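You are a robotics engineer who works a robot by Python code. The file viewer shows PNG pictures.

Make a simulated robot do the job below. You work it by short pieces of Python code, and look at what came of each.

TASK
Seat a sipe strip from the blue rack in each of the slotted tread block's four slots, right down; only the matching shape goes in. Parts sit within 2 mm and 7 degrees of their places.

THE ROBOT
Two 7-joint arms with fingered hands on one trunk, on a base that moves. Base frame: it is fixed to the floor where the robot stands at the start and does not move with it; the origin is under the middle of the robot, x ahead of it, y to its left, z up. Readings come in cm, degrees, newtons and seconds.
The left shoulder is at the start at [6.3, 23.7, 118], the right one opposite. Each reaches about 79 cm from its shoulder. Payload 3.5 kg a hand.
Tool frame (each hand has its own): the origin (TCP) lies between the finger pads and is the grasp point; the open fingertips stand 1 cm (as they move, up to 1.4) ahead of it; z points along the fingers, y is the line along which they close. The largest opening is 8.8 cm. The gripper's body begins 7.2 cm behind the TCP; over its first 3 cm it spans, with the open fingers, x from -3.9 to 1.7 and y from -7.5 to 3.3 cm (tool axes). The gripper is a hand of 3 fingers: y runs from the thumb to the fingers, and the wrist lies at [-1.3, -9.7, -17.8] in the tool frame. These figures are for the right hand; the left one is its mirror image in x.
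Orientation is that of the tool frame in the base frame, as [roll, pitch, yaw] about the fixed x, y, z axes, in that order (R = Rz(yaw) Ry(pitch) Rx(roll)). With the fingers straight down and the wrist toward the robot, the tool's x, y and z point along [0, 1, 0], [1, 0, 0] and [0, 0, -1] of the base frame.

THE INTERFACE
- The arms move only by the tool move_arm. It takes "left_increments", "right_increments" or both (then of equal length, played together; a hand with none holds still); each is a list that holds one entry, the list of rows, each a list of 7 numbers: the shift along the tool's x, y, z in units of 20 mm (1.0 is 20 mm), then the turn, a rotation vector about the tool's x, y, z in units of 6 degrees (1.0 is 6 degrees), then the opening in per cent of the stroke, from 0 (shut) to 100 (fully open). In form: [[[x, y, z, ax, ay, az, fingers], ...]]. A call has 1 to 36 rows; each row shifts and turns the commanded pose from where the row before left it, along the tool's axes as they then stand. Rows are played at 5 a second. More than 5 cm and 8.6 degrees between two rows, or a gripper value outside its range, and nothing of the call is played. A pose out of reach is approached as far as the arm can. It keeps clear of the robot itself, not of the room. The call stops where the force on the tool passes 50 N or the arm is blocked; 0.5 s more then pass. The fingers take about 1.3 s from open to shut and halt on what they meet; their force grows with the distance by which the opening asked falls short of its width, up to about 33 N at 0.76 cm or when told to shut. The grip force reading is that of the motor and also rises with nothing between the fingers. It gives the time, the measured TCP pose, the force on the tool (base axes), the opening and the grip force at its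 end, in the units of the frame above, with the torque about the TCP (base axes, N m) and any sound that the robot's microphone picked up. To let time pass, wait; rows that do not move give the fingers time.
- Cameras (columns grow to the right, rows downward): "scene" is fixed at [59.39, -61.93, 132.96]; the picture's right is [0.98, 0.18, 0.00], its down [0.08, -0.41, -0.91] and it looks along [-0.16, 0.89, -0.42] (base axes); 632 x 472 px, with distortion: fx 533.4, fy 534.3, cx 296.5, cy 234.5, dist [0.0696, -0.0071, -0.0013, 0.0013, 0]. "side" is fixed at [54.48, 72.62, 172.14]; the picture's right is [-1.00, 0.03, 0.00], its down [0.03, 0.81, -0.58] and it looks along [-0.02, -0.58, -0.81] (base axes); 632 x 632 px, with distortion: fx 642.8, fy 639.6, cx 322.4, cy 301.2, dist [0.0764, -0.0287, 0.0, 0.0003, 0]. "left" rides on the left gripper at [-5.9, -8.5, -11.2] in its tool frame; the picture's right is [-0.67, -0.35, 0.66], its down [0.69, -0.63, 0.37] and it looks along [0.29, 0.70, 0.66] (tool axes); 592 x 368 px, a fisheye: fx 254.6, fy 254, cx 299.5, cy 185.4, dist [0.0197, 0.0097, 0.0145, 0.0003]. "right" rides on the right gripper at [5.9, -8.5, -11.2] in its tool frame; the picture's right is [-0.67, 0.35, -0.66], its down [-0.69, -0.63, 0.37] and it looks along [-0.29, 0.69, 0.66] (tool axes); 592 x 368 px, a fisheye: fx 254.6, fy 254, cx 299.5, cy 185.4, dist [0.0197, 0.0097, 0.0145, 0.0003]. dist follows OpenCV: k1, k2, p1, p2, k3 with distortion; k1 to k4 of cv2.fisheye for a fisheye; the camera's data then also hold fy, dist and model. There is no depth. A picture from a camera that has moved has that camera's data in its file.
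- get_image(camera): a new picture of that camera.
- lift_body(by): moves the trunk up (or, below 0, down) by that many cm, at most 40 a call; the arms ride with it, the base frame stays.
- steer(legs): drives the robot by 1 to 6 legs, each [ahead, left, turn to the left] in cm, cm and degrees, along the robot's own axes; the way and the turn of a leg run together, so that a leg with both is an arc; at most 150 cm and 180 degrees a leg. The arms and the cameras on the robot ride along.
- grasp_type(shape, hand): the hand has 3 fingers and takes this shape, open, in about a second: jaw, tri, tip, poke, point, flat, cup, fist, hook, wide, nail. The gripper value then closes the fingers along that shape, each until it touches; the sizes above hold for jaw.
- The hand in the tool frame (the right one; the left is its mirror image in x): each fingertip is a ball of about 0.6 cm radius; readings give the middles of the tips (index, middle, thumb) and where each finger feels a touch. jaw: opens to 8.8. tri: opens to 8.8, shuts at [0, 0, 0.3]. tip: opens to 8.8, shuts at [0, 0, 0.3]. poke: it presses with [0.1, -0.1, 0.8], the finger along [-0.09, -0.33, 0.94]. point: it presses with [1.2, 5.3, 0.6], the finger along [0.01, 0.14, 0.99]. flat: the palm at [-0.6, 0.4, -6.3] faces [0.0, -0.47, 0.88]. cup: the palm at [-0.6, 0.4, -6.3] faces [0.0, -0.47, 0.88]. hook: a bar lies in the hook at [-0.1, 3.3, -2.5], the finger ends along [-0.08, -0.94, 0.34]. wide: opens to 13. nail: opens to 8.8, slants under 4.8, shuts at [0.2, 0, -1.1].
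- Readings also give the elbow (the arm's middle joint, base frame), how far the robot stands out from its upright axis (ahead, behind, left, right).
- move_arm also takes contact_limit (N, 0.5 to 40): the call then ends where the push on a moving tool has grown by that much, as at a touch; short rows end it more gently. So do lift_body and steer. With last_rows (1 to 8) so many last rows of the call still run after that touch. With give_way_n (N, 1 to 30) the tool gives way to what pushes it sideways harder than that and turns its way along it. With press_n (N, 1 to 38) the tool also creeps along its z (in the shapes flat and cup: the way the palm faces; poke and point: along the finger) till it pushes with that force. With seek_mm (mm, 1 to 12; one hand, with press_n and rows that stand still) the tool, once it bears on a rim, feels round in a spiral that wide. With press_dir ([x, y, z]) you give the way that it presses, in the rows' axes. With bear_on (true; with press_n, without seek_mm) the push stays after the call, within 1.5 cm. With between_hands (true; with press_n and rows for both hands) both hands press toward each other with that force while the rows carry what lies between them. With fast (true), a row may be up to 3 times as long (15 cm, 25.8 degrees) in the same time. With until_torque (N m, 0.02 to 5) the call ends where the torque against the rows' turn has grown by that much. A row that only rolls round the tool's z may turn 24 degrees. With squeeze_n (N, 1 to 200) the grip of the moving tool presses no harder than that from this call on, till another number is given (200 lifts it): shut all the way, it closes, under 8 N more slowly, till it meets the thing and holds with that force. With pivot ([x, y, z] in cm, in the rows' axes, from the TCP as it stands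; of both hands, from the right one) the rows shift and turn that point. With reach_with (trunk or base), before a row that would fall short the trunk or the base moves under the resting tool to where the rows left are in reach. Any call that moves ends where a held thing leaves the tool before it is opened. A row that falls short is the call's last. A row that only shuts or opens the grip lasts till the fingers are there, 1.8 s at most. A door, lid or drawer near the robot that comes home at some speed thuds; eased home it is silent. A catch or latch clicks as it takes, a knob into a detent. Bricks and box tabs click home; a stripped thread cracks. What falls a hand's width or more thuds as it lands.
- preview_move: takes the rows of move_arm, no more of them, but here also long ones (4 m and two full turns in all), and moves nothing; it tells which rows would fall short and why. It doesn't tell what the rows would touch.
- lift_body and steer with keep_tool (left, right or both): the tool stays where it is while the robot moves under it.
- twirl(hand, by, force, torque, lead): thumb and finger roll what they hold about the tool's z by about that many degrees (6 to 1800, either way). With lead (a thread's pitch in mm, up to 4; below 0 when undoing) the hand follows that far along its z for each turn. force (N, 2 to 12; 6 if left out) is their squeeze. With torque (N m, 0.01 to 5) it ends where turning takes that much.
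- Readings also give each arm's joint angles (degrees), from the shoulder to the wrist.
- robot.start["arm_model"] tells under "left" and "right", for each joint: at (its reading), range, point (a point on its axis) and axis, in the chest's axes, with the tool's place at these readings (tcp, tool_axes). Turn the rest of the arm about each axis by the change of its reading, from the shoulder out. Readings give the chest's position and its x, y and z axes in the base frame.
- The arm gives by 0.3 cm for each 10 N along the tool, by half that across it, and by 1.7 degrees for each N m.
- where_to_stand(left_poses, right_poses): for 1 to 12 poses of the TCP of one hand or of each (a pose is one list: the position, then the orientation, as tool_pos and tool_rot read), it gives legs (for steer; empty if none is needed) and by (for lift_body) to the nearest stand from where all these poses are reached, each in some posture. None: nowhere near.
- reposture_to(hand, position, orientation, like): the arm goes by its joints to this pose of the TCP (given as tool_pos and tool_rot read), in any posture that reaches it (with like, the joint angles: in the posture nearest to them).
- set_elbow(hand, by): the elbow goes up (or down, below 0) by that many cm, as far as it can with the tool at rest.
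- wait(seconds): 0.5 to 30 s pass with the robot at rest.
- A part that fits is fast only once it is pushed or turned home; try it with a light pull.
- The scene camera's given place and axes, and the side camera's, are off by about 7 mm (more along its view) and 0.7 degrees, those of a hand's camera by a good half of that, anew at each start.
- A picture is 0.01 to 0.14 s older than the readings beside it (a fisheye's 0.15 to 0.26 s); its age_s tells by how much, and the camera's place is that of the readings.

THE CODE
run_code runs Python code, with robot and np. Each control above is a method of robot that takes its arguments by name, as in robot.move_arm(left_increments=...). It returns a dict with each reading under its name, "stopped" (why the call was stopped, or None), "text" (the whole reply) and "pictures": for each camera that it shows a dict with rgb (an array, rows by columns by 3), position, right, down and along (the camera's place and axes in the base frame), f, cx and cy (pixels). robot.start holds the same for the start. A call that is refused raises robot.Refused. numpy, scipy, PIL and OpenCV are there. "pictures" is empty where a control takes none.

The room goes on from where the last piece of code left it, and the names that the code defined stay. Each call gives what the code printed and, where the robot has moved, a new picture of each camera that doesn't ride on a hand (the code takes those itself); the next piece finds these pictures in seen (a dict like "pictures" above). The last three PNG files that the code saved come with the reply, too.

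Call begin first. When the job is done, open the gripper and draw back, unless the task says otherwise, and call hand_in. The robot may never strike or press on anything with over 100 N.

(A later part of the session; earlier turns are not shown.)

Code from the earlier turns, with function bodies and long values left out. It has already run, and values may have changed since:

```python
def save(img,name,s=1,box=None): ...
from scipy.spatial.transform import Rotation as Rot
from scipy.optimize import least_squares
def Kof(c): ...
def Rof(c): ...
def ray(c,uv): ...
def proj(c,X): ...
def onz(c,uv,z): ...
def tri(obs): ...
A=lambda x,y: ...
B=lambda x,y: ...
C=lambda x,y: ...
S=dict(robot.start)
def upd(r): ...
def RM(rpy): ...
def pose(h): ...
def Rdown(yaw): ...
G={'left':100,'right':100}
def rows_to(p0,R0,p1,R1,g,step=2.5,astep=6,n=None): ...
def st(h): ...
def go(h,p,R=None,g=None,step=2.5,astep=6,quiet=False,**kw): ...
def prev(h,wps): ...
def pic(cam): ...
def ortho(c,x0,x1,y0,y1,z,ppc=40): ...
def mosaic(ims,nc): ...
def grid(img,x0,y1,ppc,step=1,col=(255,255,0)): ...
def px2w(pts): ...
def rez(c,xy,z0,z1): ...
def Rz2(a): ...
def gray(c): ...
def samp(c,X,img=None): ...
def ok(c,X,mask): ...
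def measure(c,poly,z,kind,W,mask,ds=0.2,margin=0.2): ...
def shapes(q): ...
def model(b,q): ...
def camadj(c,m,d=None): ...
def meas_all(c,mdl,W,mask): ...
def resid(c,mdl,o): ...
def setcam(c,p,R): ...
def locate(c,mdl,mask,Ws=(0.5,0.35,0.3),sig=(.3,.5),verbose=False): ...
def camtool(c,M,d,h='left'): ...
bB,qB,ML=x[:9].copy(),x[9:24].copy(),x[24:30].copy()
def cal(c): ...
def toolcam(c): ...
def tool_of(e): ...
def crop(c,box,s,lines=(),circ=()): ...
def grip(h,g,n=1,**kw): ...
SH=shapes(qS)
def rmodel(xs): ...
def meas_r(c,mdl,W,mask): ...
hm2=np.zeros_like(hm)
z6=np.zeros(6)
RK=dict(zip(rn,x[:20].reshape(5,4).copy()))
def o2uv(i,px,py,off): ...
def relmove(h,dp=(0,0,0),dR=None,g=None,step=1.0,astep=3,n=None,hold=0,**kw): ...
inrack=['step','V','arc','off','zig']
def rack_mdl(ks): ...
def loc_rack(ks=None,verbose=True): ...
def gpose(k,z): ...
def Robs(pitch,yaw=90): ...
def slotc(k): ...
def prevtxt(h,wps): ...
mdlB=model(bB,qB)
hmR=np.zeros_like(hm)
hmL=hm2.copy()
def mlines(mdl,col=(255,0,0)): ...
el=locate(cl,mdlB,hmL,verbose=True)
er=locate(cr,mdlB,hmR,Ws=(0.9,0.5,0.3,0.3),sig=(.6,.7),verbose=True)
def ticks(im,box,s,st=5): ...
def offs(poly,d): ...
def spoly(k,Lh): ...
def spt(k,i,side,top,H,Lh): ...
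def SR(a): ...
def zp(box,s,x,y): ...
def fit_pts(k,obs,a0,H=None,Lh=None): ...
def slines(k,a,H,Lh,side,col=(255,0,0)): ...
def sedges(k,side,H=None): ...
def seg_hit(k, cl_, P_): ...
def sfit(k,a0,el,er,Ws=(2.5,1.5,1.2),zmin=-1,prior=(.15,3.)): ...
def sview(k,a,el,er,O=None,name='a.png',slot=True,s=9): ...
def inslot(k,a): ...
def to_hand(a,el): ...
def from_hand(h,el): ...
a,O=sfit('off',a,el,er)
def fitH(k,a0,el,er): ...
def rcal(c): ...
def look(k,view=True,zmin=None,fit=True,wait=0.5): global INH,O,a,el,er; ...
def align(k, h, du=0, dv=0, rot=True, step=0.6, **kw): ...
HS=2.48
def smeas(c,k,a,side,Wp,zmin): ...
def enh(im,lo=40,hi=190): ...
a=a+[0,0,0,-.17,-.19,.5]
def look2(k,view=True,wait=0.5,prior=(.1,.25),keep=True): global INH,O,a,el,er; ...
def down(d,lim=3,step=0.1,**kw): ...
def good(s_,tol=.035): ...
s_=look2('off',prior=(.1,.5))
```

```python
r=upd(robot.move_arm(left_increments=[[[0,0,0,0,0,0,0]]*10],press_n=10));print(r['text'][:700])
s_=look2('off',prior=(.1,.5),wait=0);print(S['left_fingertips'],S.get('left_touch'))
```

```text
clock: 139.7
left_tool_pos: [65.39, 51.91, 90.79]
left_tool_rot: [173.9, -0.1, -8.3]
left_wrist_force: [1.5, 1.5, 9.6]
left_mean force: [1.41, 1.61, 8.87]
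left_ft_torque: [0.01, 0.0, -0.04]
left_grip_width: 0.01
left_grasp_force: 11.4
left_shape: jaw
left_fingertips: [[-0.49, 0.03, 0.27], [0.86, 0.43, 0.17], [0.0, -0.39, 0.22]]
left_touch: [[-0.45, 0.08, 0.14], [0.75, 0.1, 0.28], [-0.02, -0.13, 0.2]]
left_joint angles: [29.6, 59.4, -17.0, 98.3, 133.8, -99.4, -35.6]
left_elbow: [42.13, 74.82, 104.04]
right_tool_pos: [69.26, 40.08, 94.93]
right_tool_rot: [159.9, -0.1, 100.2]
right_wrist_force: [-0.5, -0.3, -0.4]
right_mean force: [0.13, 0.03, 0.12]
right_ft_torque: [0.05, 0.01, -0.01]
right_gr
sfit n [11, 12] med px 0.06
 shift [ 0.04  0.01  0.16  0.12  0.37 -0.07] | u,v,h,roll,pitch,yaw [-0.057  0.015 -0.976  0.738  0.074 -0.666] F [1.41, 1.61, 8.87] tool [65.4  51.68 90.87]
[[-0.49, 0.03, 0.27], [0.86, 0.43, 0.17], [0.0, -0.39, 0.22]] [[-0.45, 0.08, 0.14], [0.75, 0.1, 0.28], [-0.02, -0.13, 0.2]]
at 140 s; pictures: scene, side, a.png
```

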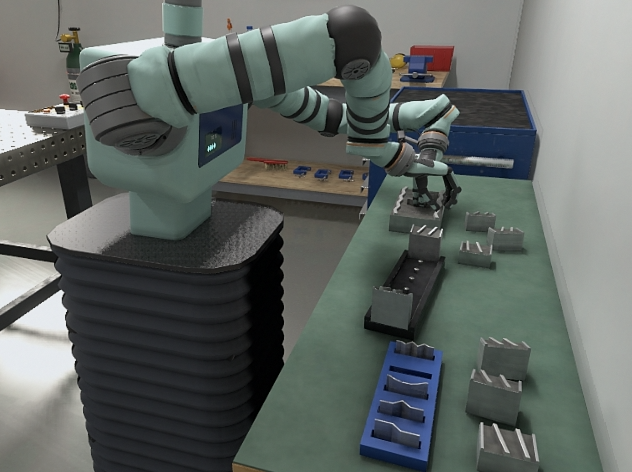

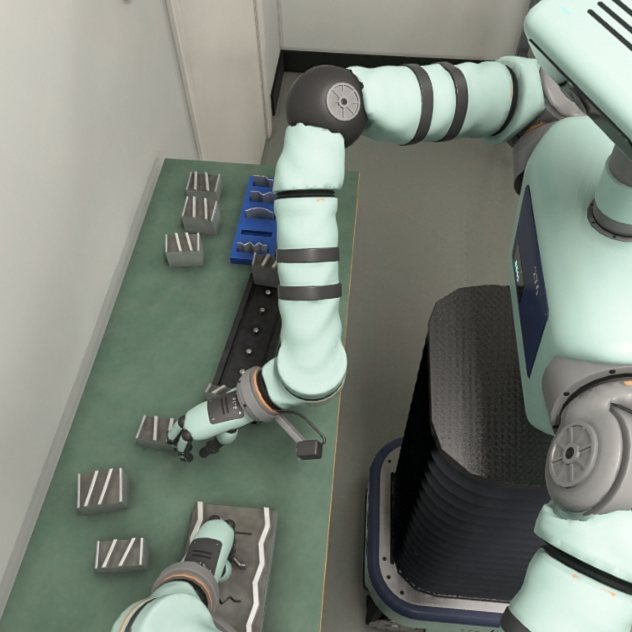

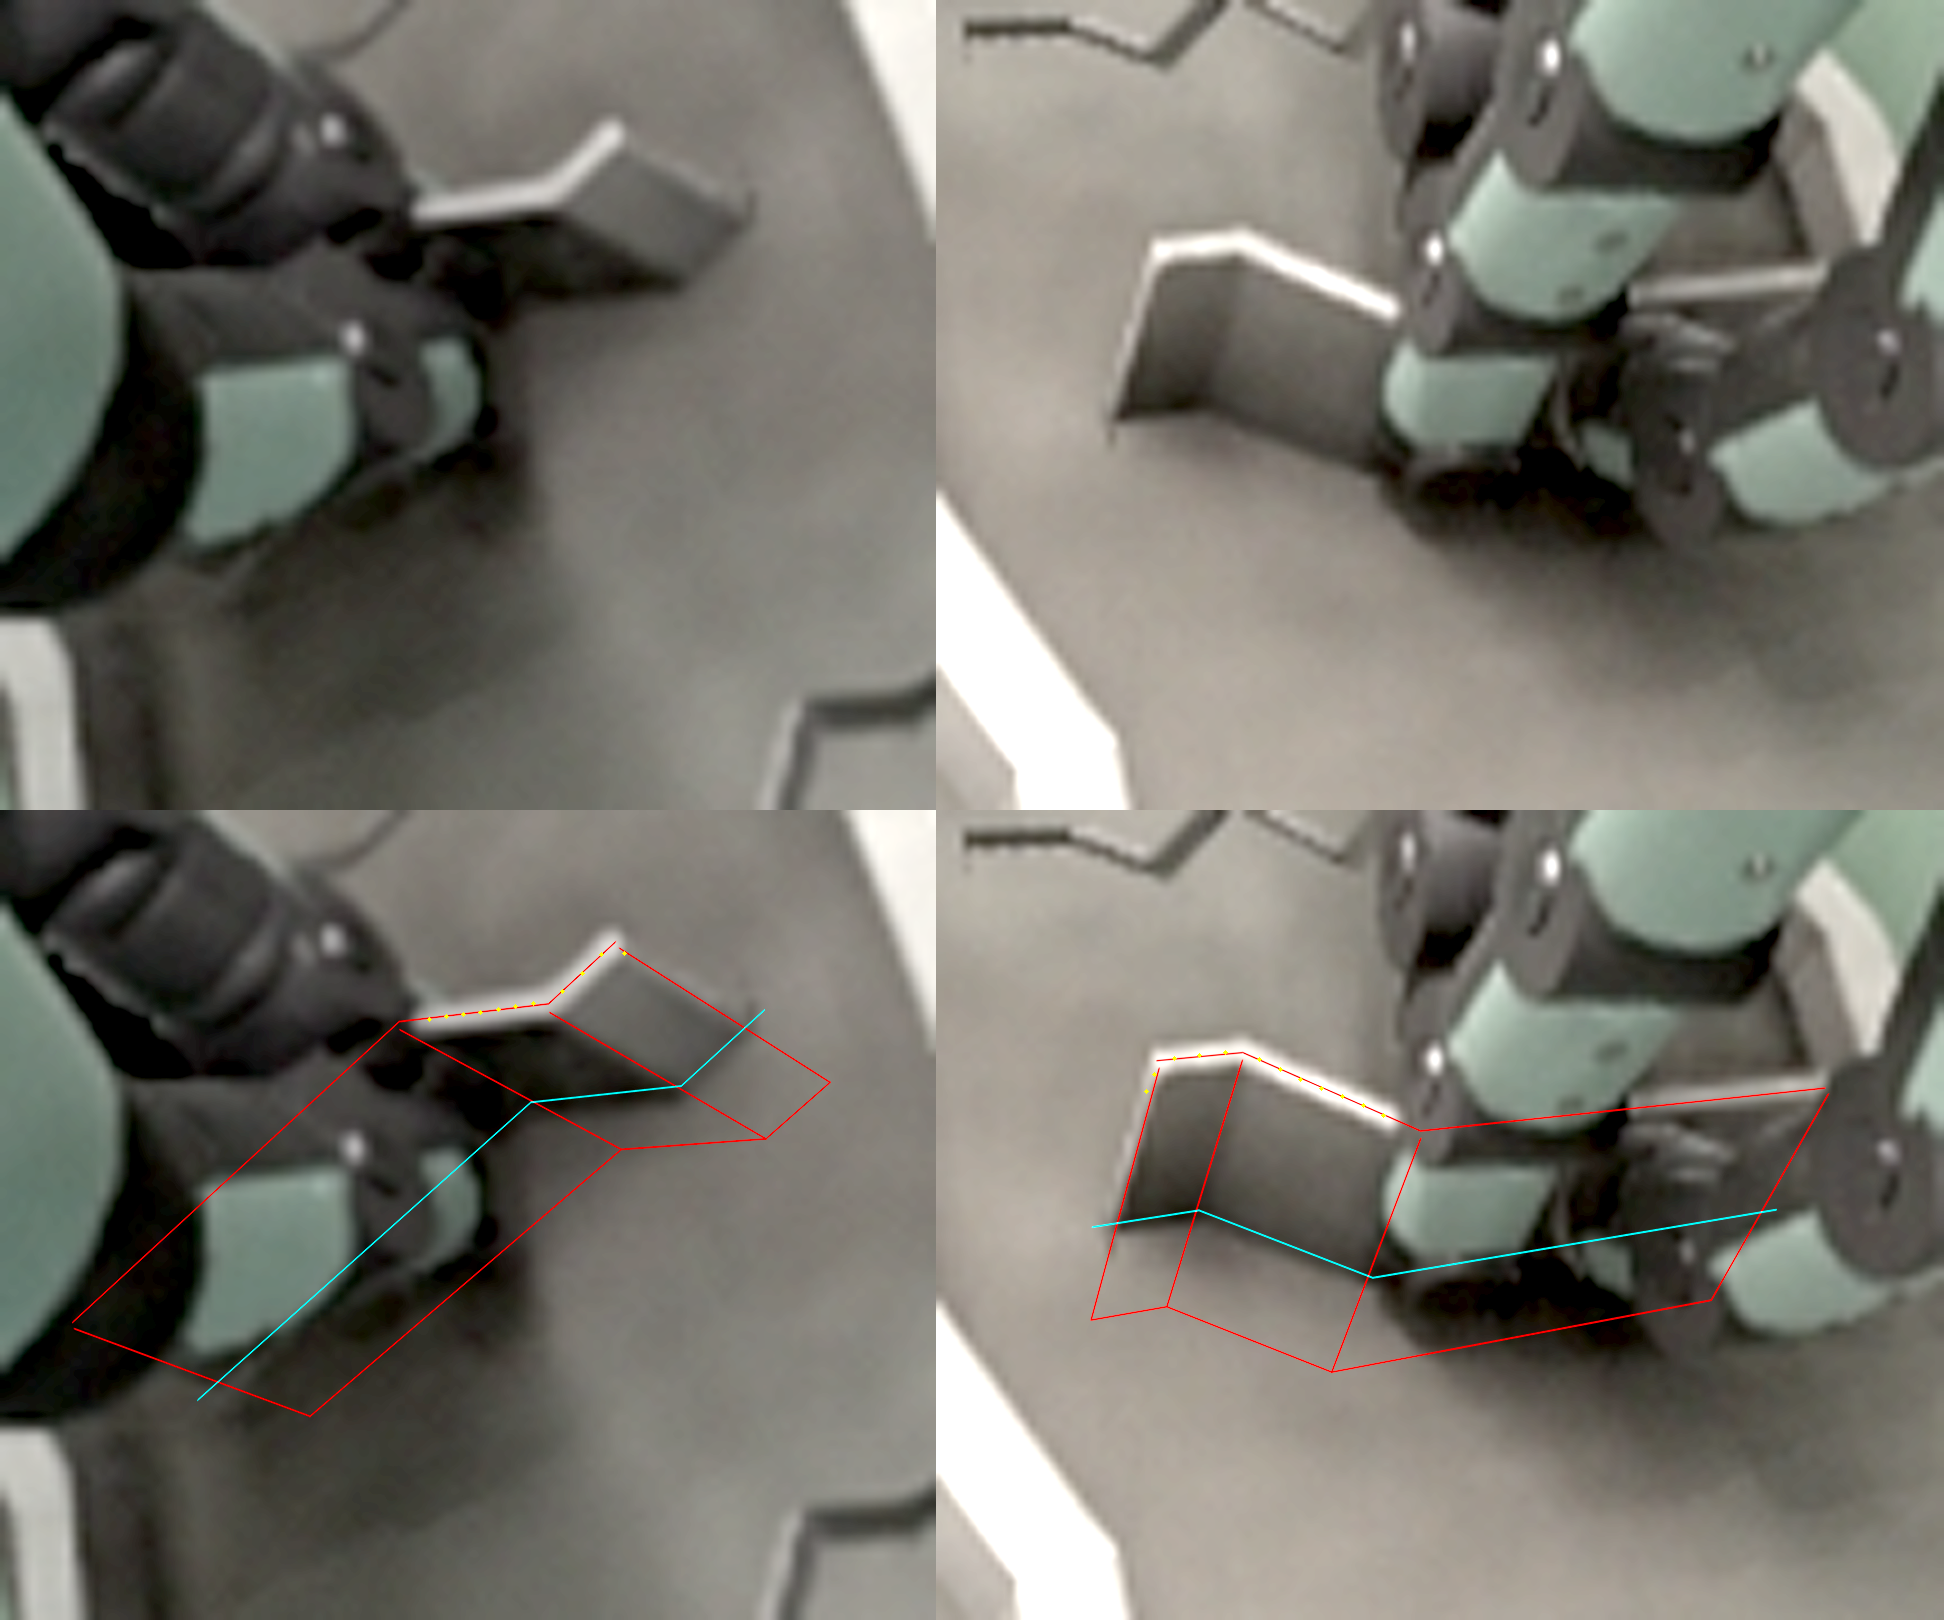

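```python
def release(g=20):
    relmove('left',(0,0,0.05))
    grip('left',8);grip('left',g)
    relmove('left',(0,0,4),step=0.8);st('left')
def look_seated(ks,view=None,wait=0.5):
    global el,er,a,O
    if wait: upd(robot.wait(seconds=wait))
    el=locate(cal(pic('left')),mdlB,hmL);er=locate(rcal(pic('right')),mdlB,hmR)
    for k in ks:
        a0=np.r_[slotc(k),bB[3]-1.0,0,0,bB[2]]
        a,O=sfit(k,a0,el,er,zmin=bB[3]+.4,prior=(.3,2.));print(k,inslot(k,a).round(3),'top over block %.2f'%(a[2]+HS-bB[3]))
        if view==k: sview(k,a,el,er,O)
release()
relmove('left',(3,0,1))
look_seated(['off'],'off')
```

```text
left pos [65.23, 51.66, 94.67] rot [173.7, 0.1, -8.2] F [-0.1, -0.8, 0.5] T [0.01, 0.02, -0.02] w 1.6 gf 0.1 stop None
sfit n [32, 33] med px 0.05
off [-0.018  0.004 -0.963 -0.163  0.012 -0.137] top over block 1.52
at 147 s; pictures: scene, side, a.png
```

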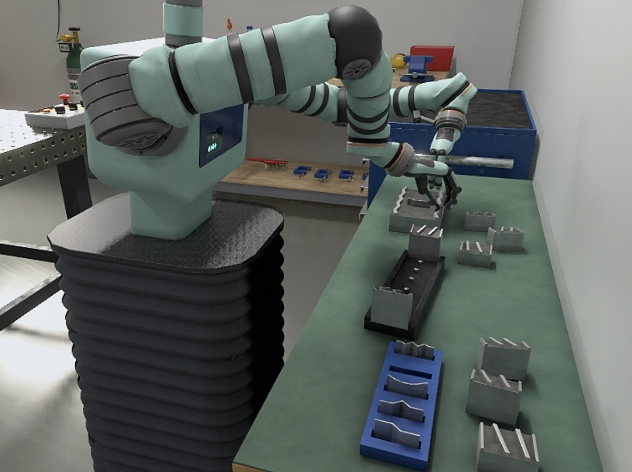

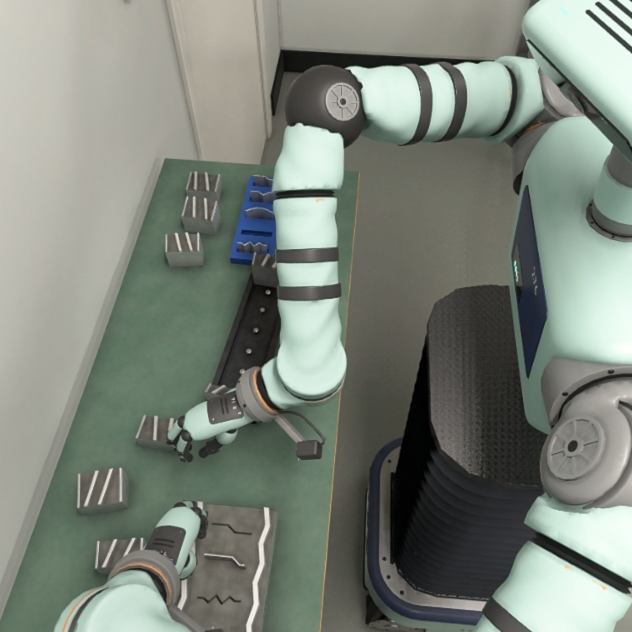

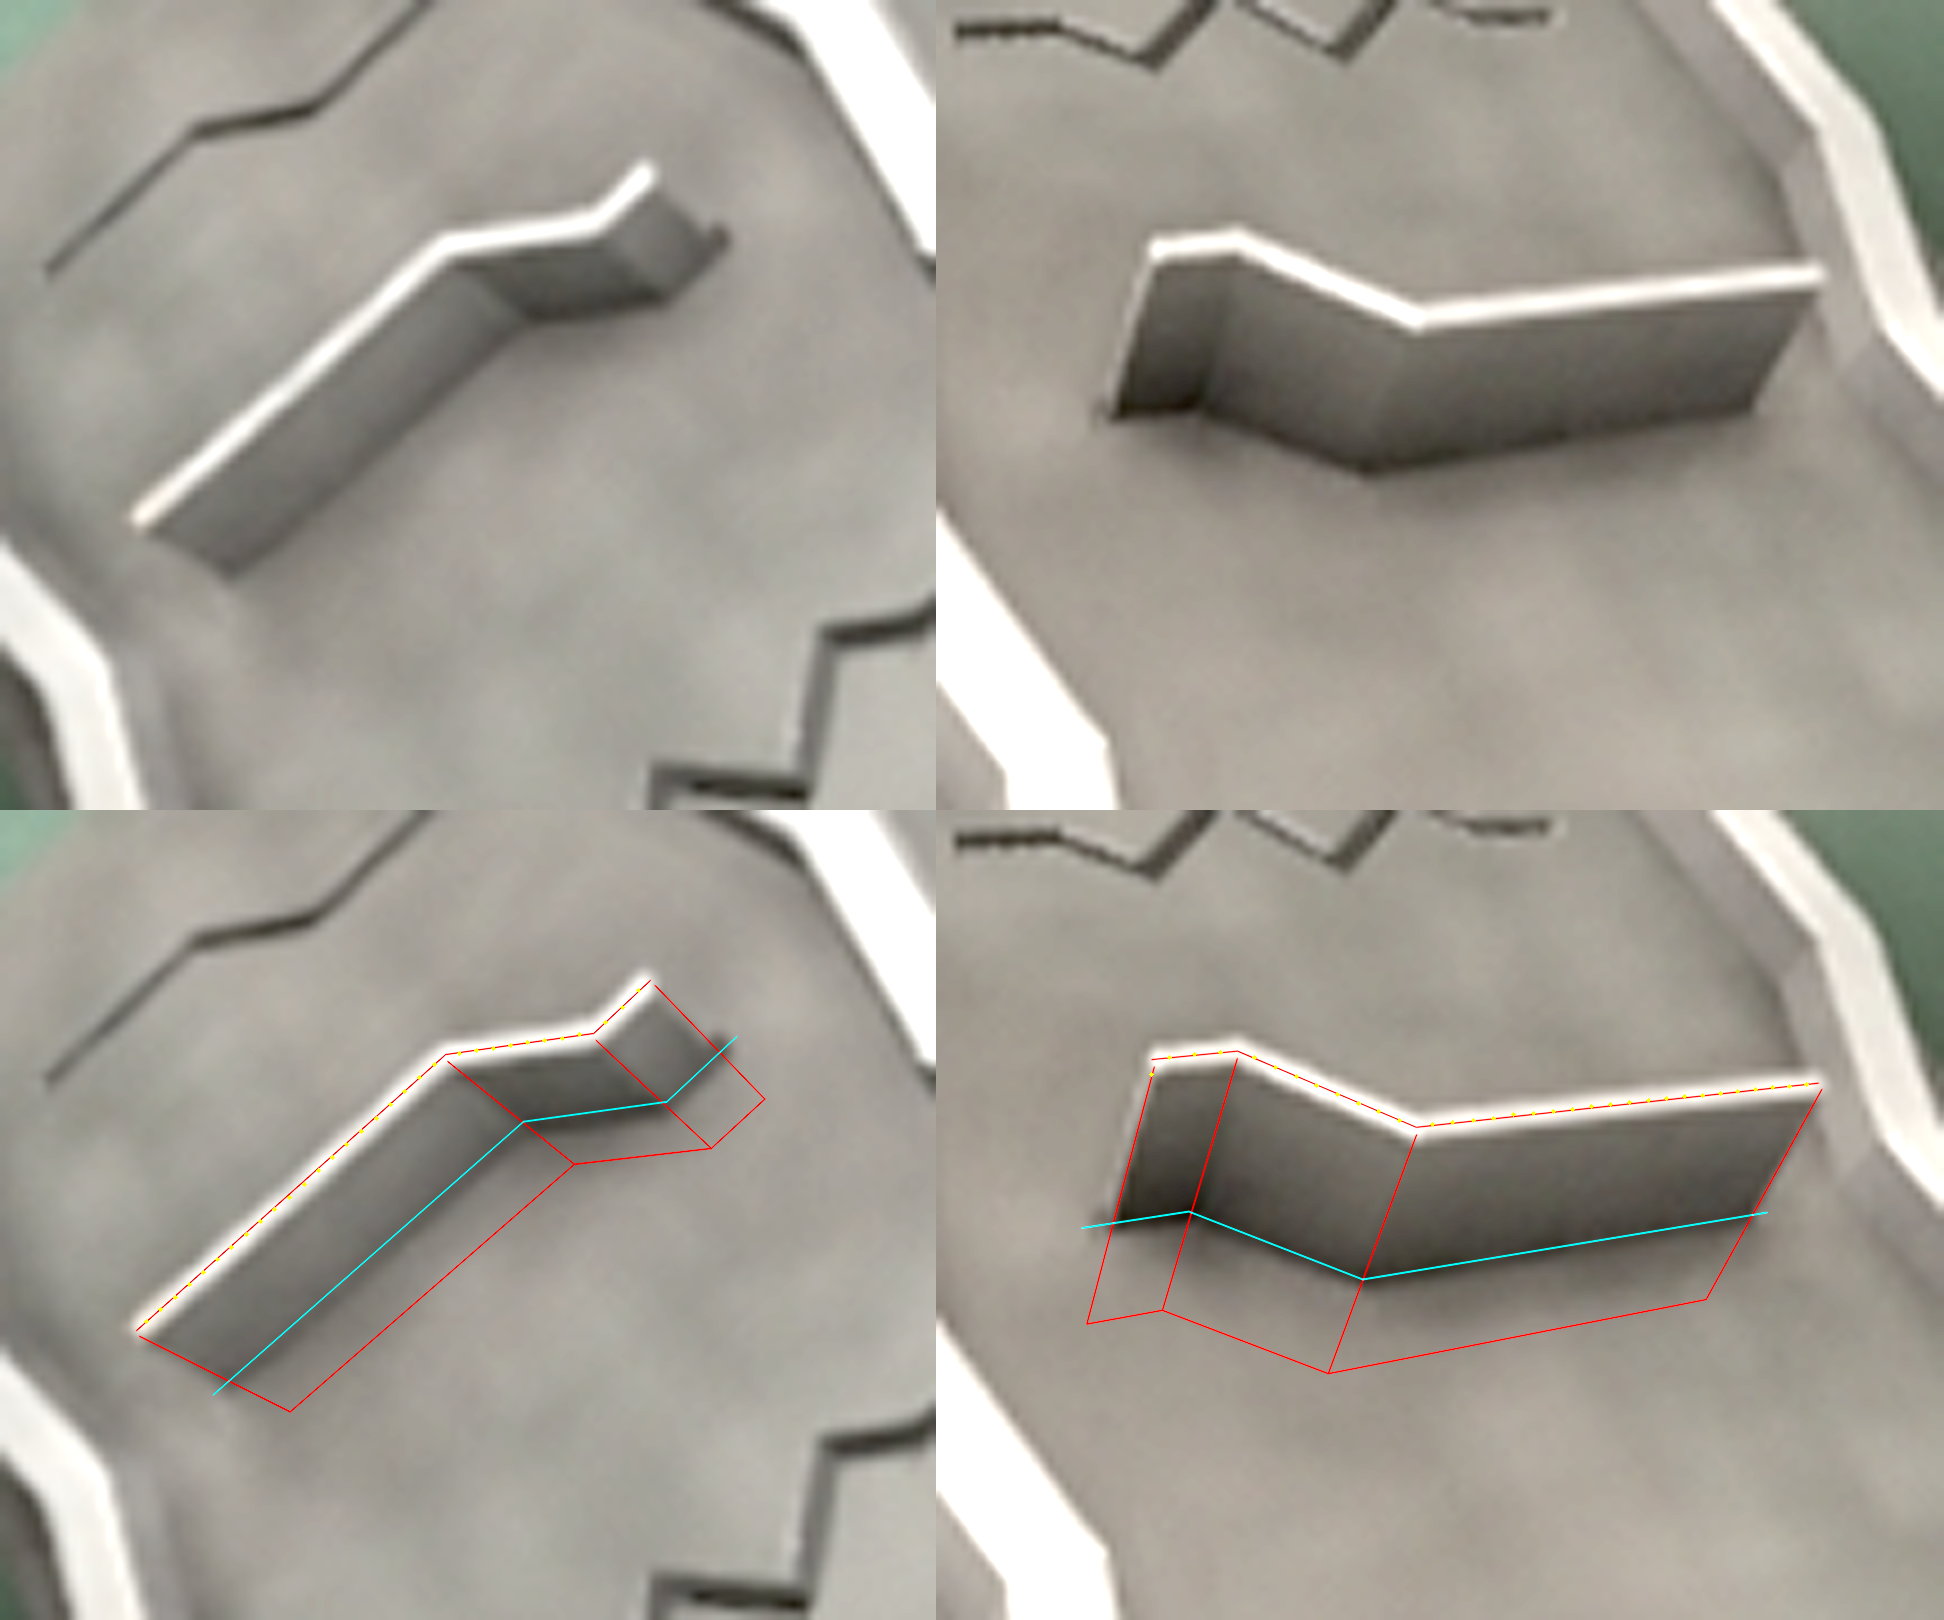

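```python
def to_rack(dy=-42):
    go('right',[66,30,103],Robs(10,100),quiet=True);go('right',[66,8,110],Rdown(85),quiet=True)
    go('left',[68,48,102],Rdown(-7.3),g=25,quiet=True)
    drive_to(15.2,-13,-6.8)
def drive_to(x,y,hd):
    X,Y,Hh=S['robot x, y, heading'];d=Rz2(Hh).T@[x-X,y-Y]
    r=upd(robot.steer(legs=[[float(d[0]),float(d[1]),float(hd-Hh)]]));print('base',r['robot x, y, heading'],r['stopped'])
def survey(poses):
    global RK
    Vs=[]
    for p,R in poses:
        go('left',p,R,quiet=True);upd(robot.wait(seconds=0.6));Vs.append(cal(pic('left')))
    n=len(inrack);x=np.r_[np.concatenate([RK[k] for k in inrack]),np.zeros(6*len(Vs))]
    md=lambda x:[(SH[k]@Rz2(a_[2]).T+a_[:2],a_[3],'bright') for k,a_ in zip(inrack,x[:4*n].reshape(n,4))]
    for W in (.55,.35,.3):
        Os=[meas_r(camadj(c,z6,x[4*n+6*i:4*n+6+6*i]),md(x),W,hm2) for i,c in enumerate(Vs)]
        f=lambda x:np.concatenate([resid(camadj(c,z6,x[4*n+6*i:4*n+6+6*i]),md(x),Os[i])/.3 for i,c in enumerate(Vs)]+[(x[4*n:].reshape(-1,6)/[.06,.06,.06,.08,.08,.08]).ravel(),(x[3:4*n:4]-89.52)/.02])
        s=least_squares(f,x,loss='soft_l1',max_nfev=20);x=s.x
    for k,a_ in zip(inrack,x[:4*n].reshape(n,4)): print(k,a_,'moved',(a_-RK[k]).round(2));RK[k]=a_.copy()
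    print([len(o) for o in Os],np.median(abs(s.fun))*.3)
    return Vs
inrack=['step','V','arc','zig']
to_rack()
Vs=survey([([66,-3,98],Rdown(-8)),([66,-9,96],Rdown(-8)),([66,-5,96],Rdown(15))])
```

```text
base [14.86, -12.73, -6.5] None
step [ 61.666 -14.694  -8.047  89.52 ] moved [-0.03  0.28 -0.52 -0.04]
V [ 62.237 -10.775  -8.287  89.523] moved [ 0.    0.29 -0.61 -0.01]
arc [62.809 -6.846 -7.966 89.521] moved [ 0.04  0.31 -0.54  0.01]
zig [63.932  0.955 -8.319 89.514] moved [ 0.1   0.26 -0.66  0.04]
[78, 82, 82] 0.05746000844819556
at 162 s; pictures: scene, side
```

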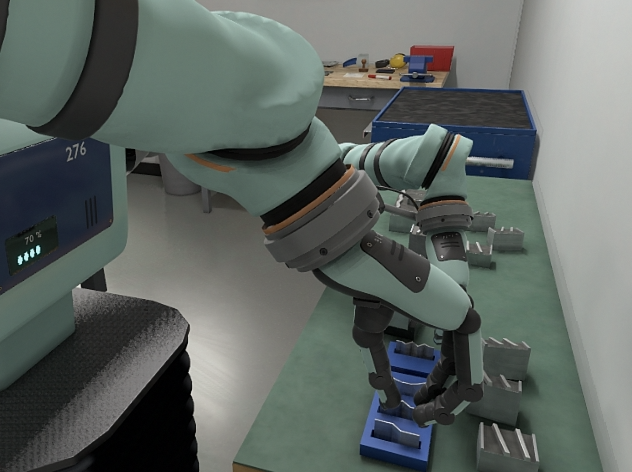

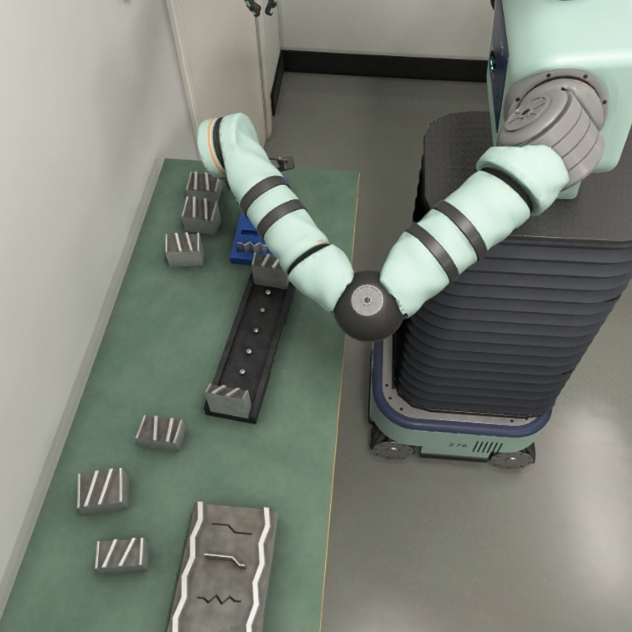

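```python
GR={'off':(0.1,-0.55),'arc':(-0.2,-0.55),'zig':(0.3,-0.12),'step':(1.25,-0.55)}
def rview(e,name='a.png'): save(crop(e,(250,140,450,320),6,lines=[(np.c_[p_,np.full(len(p_),z)],(255,0,0)) for p_,z,_ in rack_mdl(inrack)]),name)
def approach(k,z=89.25):
    p,R=gpose(k,96.5);go('left',p,R,g=25,quiet=True)
    p,R=gpose(k,91.5);r=go('left',p,R,step=0.8,contact_limit=4)
    if r['stopped']: return None
    e=loc_rack();p,R=gpose(k,z)
    r=relmove('left',p-e['tp'],R@e['tR'].T,step=0.4,contact_limit=3)
    if r['stopped']: print(r['stopped']);return None
    grip('left',11);e=loc_rack()
    if np.linalg.norm(p-e['tp'])>0.08: relmove('left',p-e['tp']);e=loc_rack()
    print('want',p);rview(e);return e
e=approach('zig')
```

```text
left pos [64.22, 0.87, 91.5] rot [179.9, 0.1, -8.0] F [-0.6, 0.4, -0.3] T [0.03, 0.02, 0.0] w 1.9 gf 0.0 stop None
rack loc n 32 d [-0.057 -0.095  0.098 -0.039 -0.001 -0.006] tool [64.191  0.858 91.664] [179.887   0.096  -8.074]
rack loc n 22 d [-0.098  0.475  0.356 -0.01   0.007 -0.042] tool [64.042  1.355 89.68 ] [179.925   0.051  -8.124]
rack loc n 22 d [ 0.069 -0.357 -0.003 -0.028 -0.02   0.004] tool [64.393  0.011 88.82 ] [179.875   0.079  -8.058]
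want [64.212  0.793 89.25 ]
at 171 s; pictures: scene, side, a.png
```

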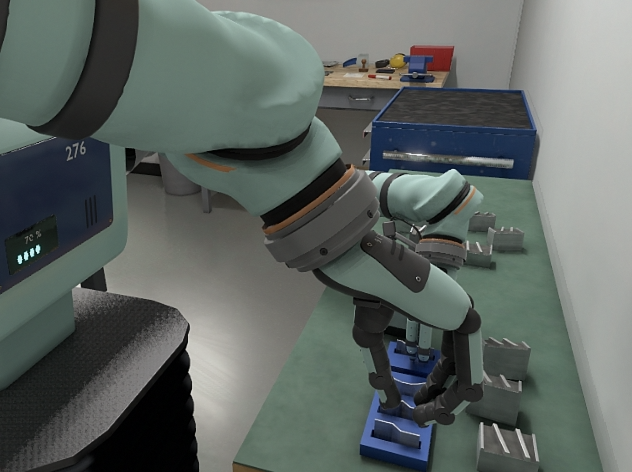

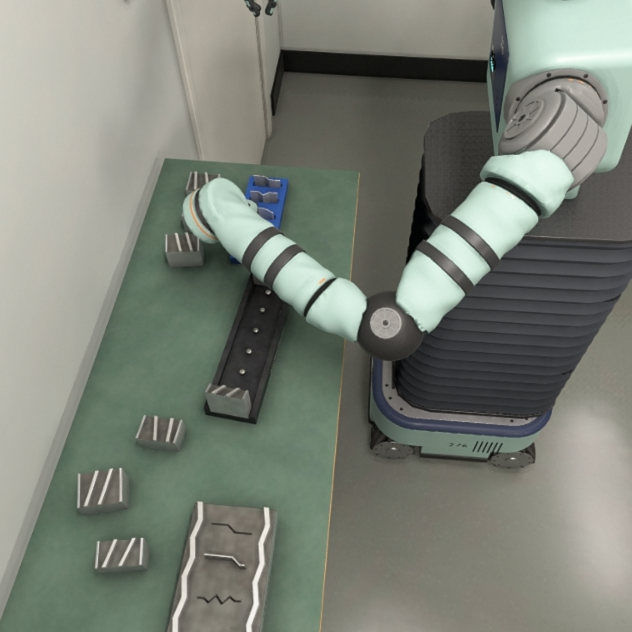

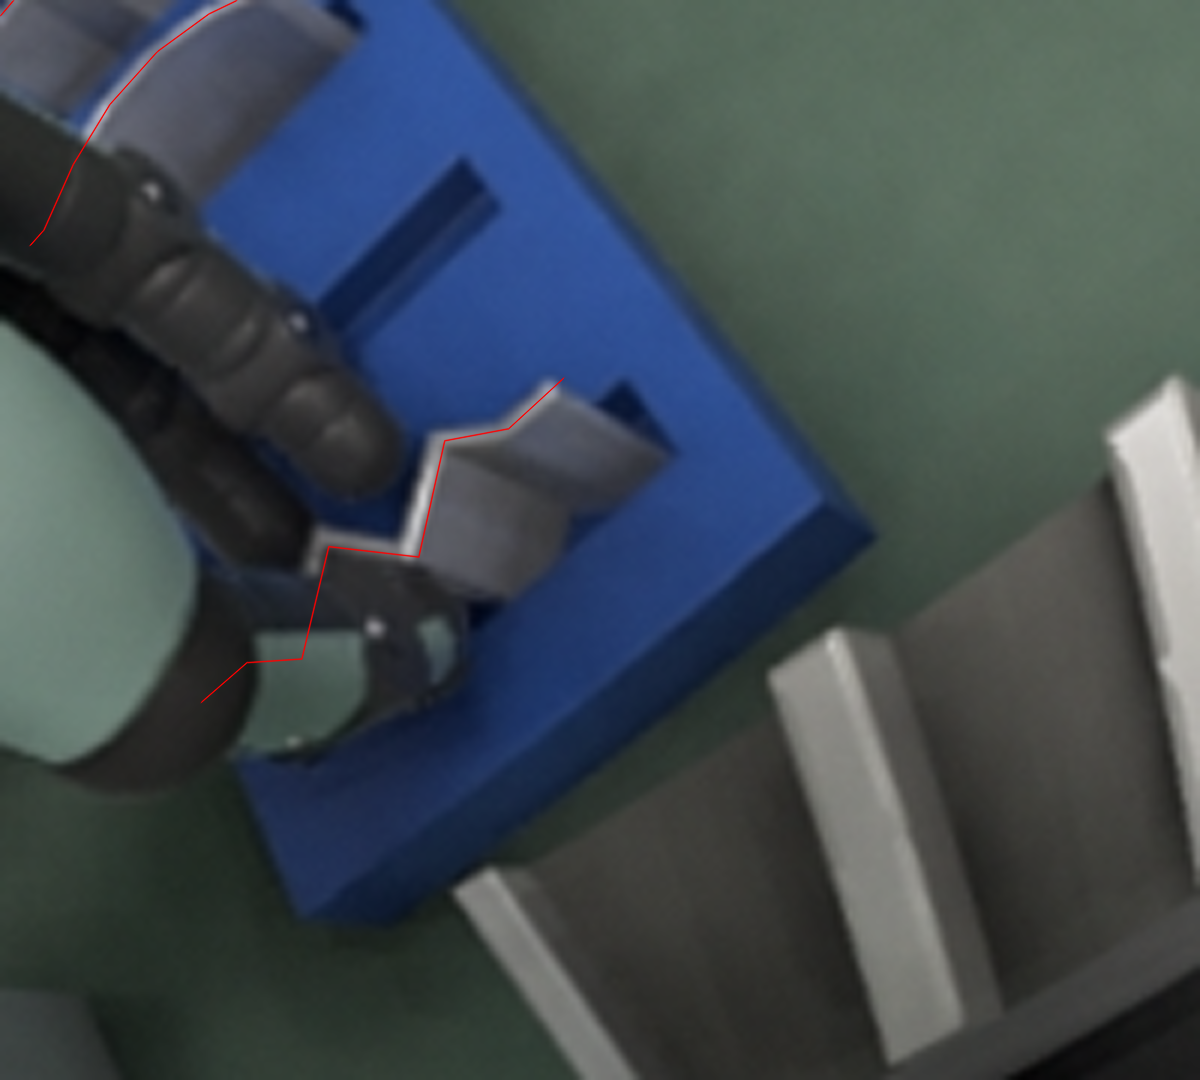

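```python
st('left');print(S['left_fingertips'],S.get('left_touch'))
def loc_rack(ks=None,verbose=True):
    upd(robot.wait(seconds=0.5));c=cal(pic('left'));mdl=rack_mdl(ks or inrack);d=np.zeros(6)
    for W in (.4,.3,.3):
        o=meas_r(camadj(c,z6,d),mdl,W,hm2)
        if len(o)<8: print('few obs');break
        def f(d):
            r=resid(camadj(c,z6,d),mdl,o)/0.4;r=np.sign(r)*np.sqrt(np.log1p(r*r))
            return np.r_[r,d[:3]/.07,d[3:]/.08]
        d=least_squares(f,d).x
    if np.linalg.norm(d[:3])>0.25: print('fix rejected',d);d=d*0
    e=camadj(c,z6,d);e['tp'],e['tR']=tool_of(e)
    if verbose: print('rack loc n',len(o),'d',d,'tool',e['tp'],Rot.from_matrix(e['tR']).as_euler('xyz',degrees=True))
    return e
relmove('left',(-0.1,0.5,0.4));grip('left',22);relmove('left',(0,0,2.5),step=0.6)
Vs=survey([([66,-1,96],Rdown(-8)),([66,-7,96],Rdown(-8)),([66,-3,96],Rdown(15))])
```

```text
left pos [64.37, 0.34, 88.83] rot [179.9, 0.1, -8.0] F [0.0, -0.5, -0.3] T [-0.02, -0.03, 0.02] w 1.01 gf 0.1 stop None
[[-0.45, 1.16, 0.25], [0.94, 1.1, 0.27], [0.03, -1.22, 0.25]] [[-0.2, 0.26, 0.16], None, [-0.28, -0.06, 0.1]]
step [ 61.648 -14.729  -8.234  89.522] moved [-0.02 -0.04 -0.19  0.  ]
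V [ 62.216 -10.794  -8.255  89.523] moved [-0.02 -0.02  0.03 -0.  ]
arc [62.787 -6.858 -7.797 89.518] moved [-0.02 -0.01  0.17 -0.  ]
zig [ 63.921   0.96  -12.271  89.515] moved [-0.01  0.01 -3.95  0.  ]
[64, 78, 78] 0.051767594794754374
at 180 s; pictures: scene, side
```

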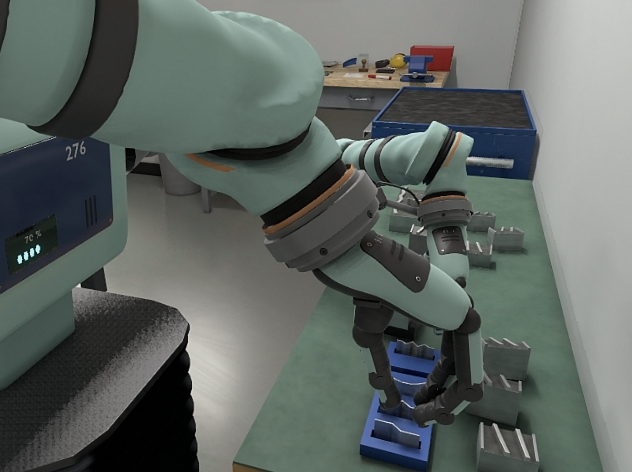

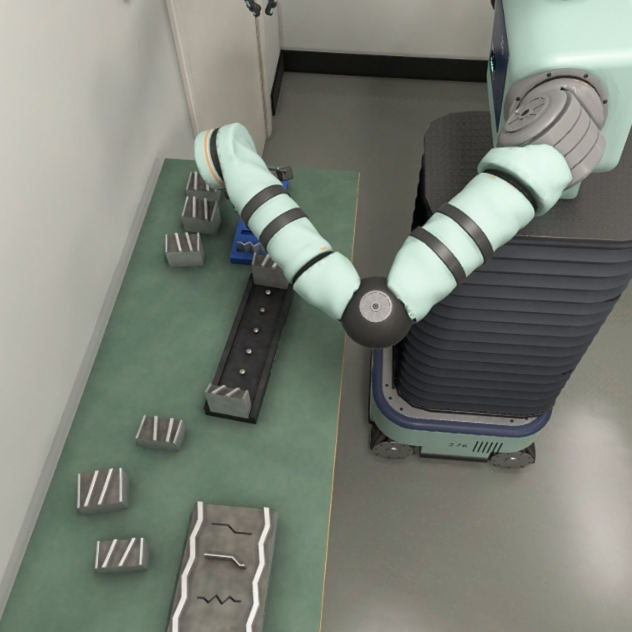

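```python
def upd(r):
    for k in ('left_touch','right_touch'): S.pop(k,None)
    for k,v in r.items():
        if k!='pictures': S[k]=v
    return r
def gpose(k,z):
    a_=RK[k];return np.r_[a_[:2]+Rz2(a_[2])@GR[k],z],Rdown(a_[2] if k!='zig' else -10.3)
def approach(k,z=89.25,gn=14):
    p,R=gpose(k,96.5);go('left',p,R,g=25,quiet=True)
    p,R=gpose(k,91.5);r=go('left',p,R,step=0.8,contact_limit=4)
    if r['stopped']: return None
    e=loc_rack();p,R=gpose(k,z)
    r=relmove('left',p-e['tp'],R@e['tR'].T,step=0.4,contact_limit=3)
    if r['stopped']: print(r['stopped']);return None
    e=loc_rack();print('want',p)
    grip('left',gn);e=loc_rack();rview(e);return e
e=approach('zig',gn=16)
```

```text
left pos [63.94, 0.83, 91.52] rot [-179.7, 0.1, -10.3] F [0.2, 0.3, 0.5] T [-0.01, 0.01, -0.01] w 2.16 gf 0.0 stop None
rack loc n 23 d [ 0.04  -0.004  0.007 -0.013 -0.011  0.033] tool [63.985  0.771 91.456] [-179.657    0.044  -10.231]
few obs
rack loc n 4 d [0. 0. 0. 0. 0. 0.] tool [64.266  0.692 89.044] [179.994  -0.069 -10.282]
want [64.188  0.779 89.25 ]
few obs
rack loc n 4 d [0. 0. 0. 0. 0. 0.] tool [64.267  0.697 89.044] [179.995  -0.071 -10.278]
at 188 s; pictures: scene, side, a.png
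```

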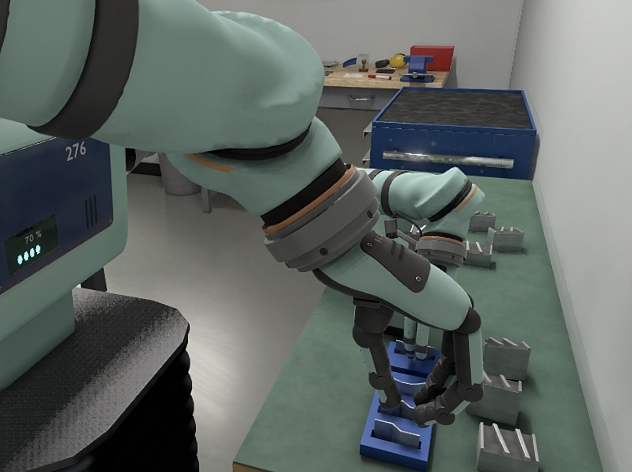

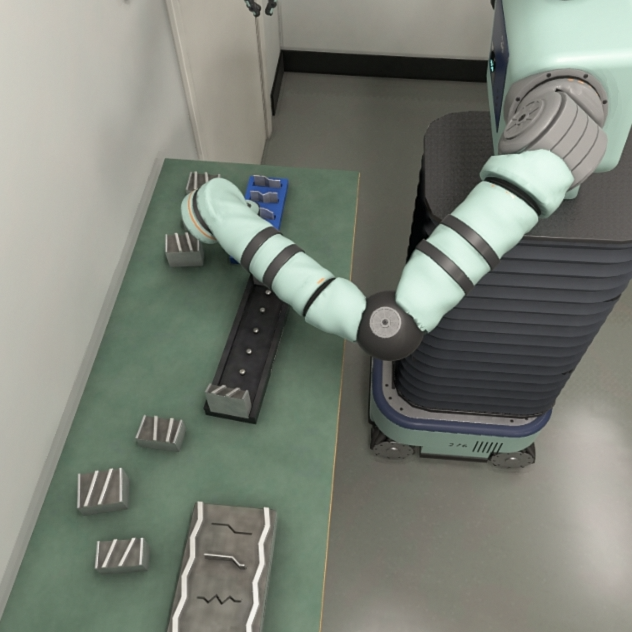

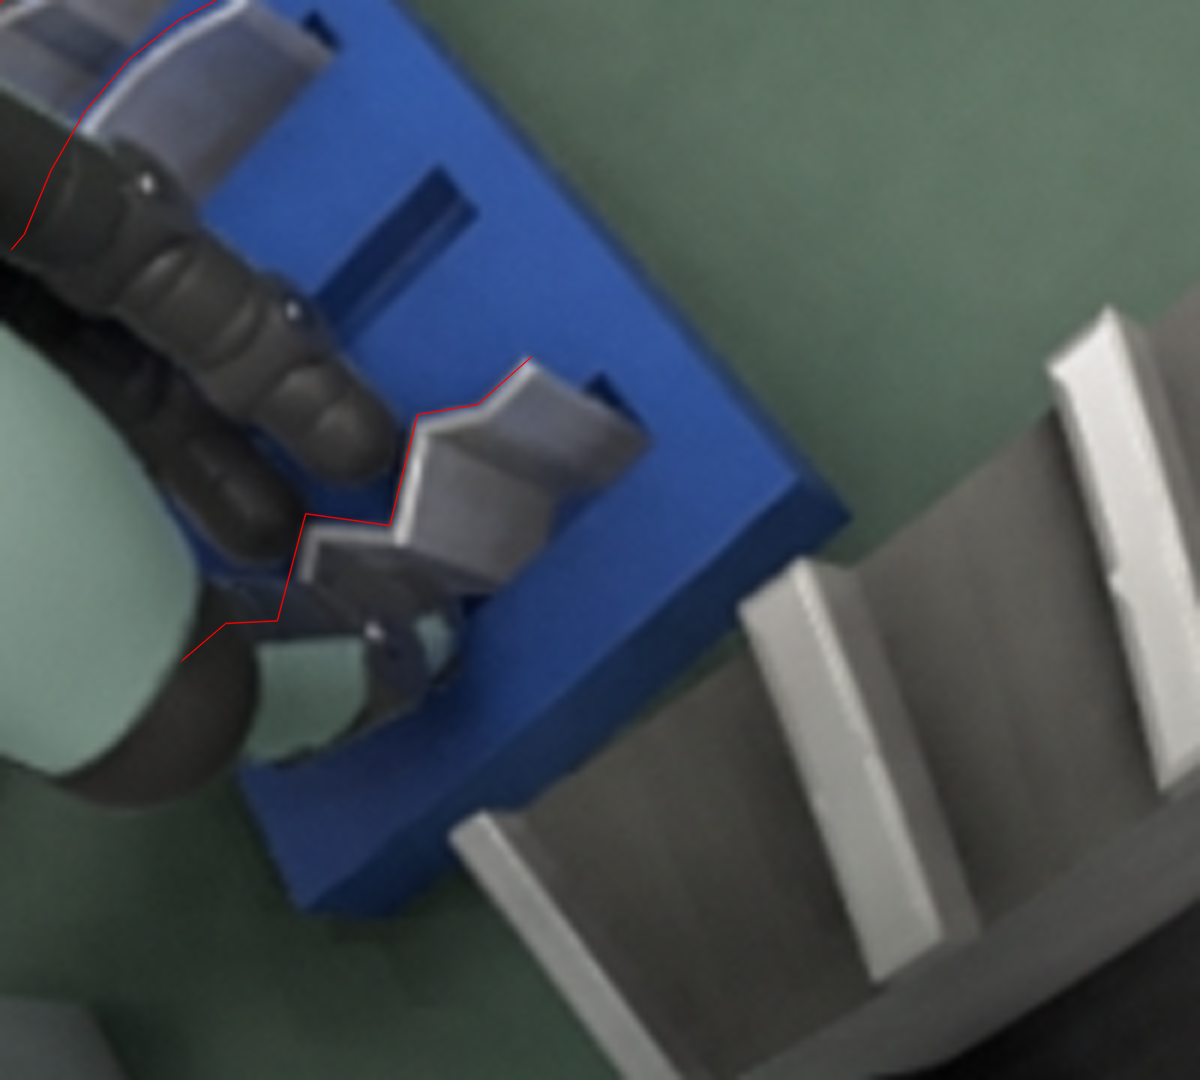

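```python
def pick(k,sq=8):
    r=grip('left',0,squeeze_n=sq);upd(robot.wait(seconds=0.6));print(S['left_fingertips'],S.get('left_touch'),S['left_grip_width'],S['left_grasp_force'],S['left_mean force'])
    c0=cal(pic('left'))
    r=relmove('left',(0,0,1.2),step=0.25,hold=1);st('left')
    r=relmove('left',(0,0,3.0),step=0.5,hold=2);st('left');print(S['left_fingertips'],S.get('left_touch'))
    c1=cal(pic('left'))
    save(np.hstack([crop(c,(260,170,400,310),6) for c in (c0,c1)]),'a.png')
    return c0,c1
c0,c1=pick('zig')
```

```text
[[-0.46, 0.48, 0.35], [0.91, 0.4, 0.21], [0.06, -0.4, 0.09]] [[-0.27, 0.11, 0.28], [0.64, -0.06, 0.14], [-0.13, -0.08, 0.26]] 0.08 8.1 [0.09, 0.12, -0.1]
left pos [64.18, 0.8, 90.28] rot [180.0, -0.2, -10.3] F [-0.5, 0.0, -0.5] T [-0.02, -0.04, -0.04] w 0.0 gf 7.9 stop None
left pos [64.19, 0.79, 93.24] rot [180.0, -0.1, -10.3] F [-0.1, -0.4, -0.3] T [0.02, 0.01, 0.01] w 0.0 gf 7.9 stop None
[[-0.46, 0.48, 0.35], [0.99, 0.25, 0.16], [0.03, -0.39, 0.25]] [[-0.33, 0.11, 0.35], [0.7, 0.01, 0.21], [-0.13, -0.02, 0.19]]
at 193 s; pictures: scene, side, a.png
```

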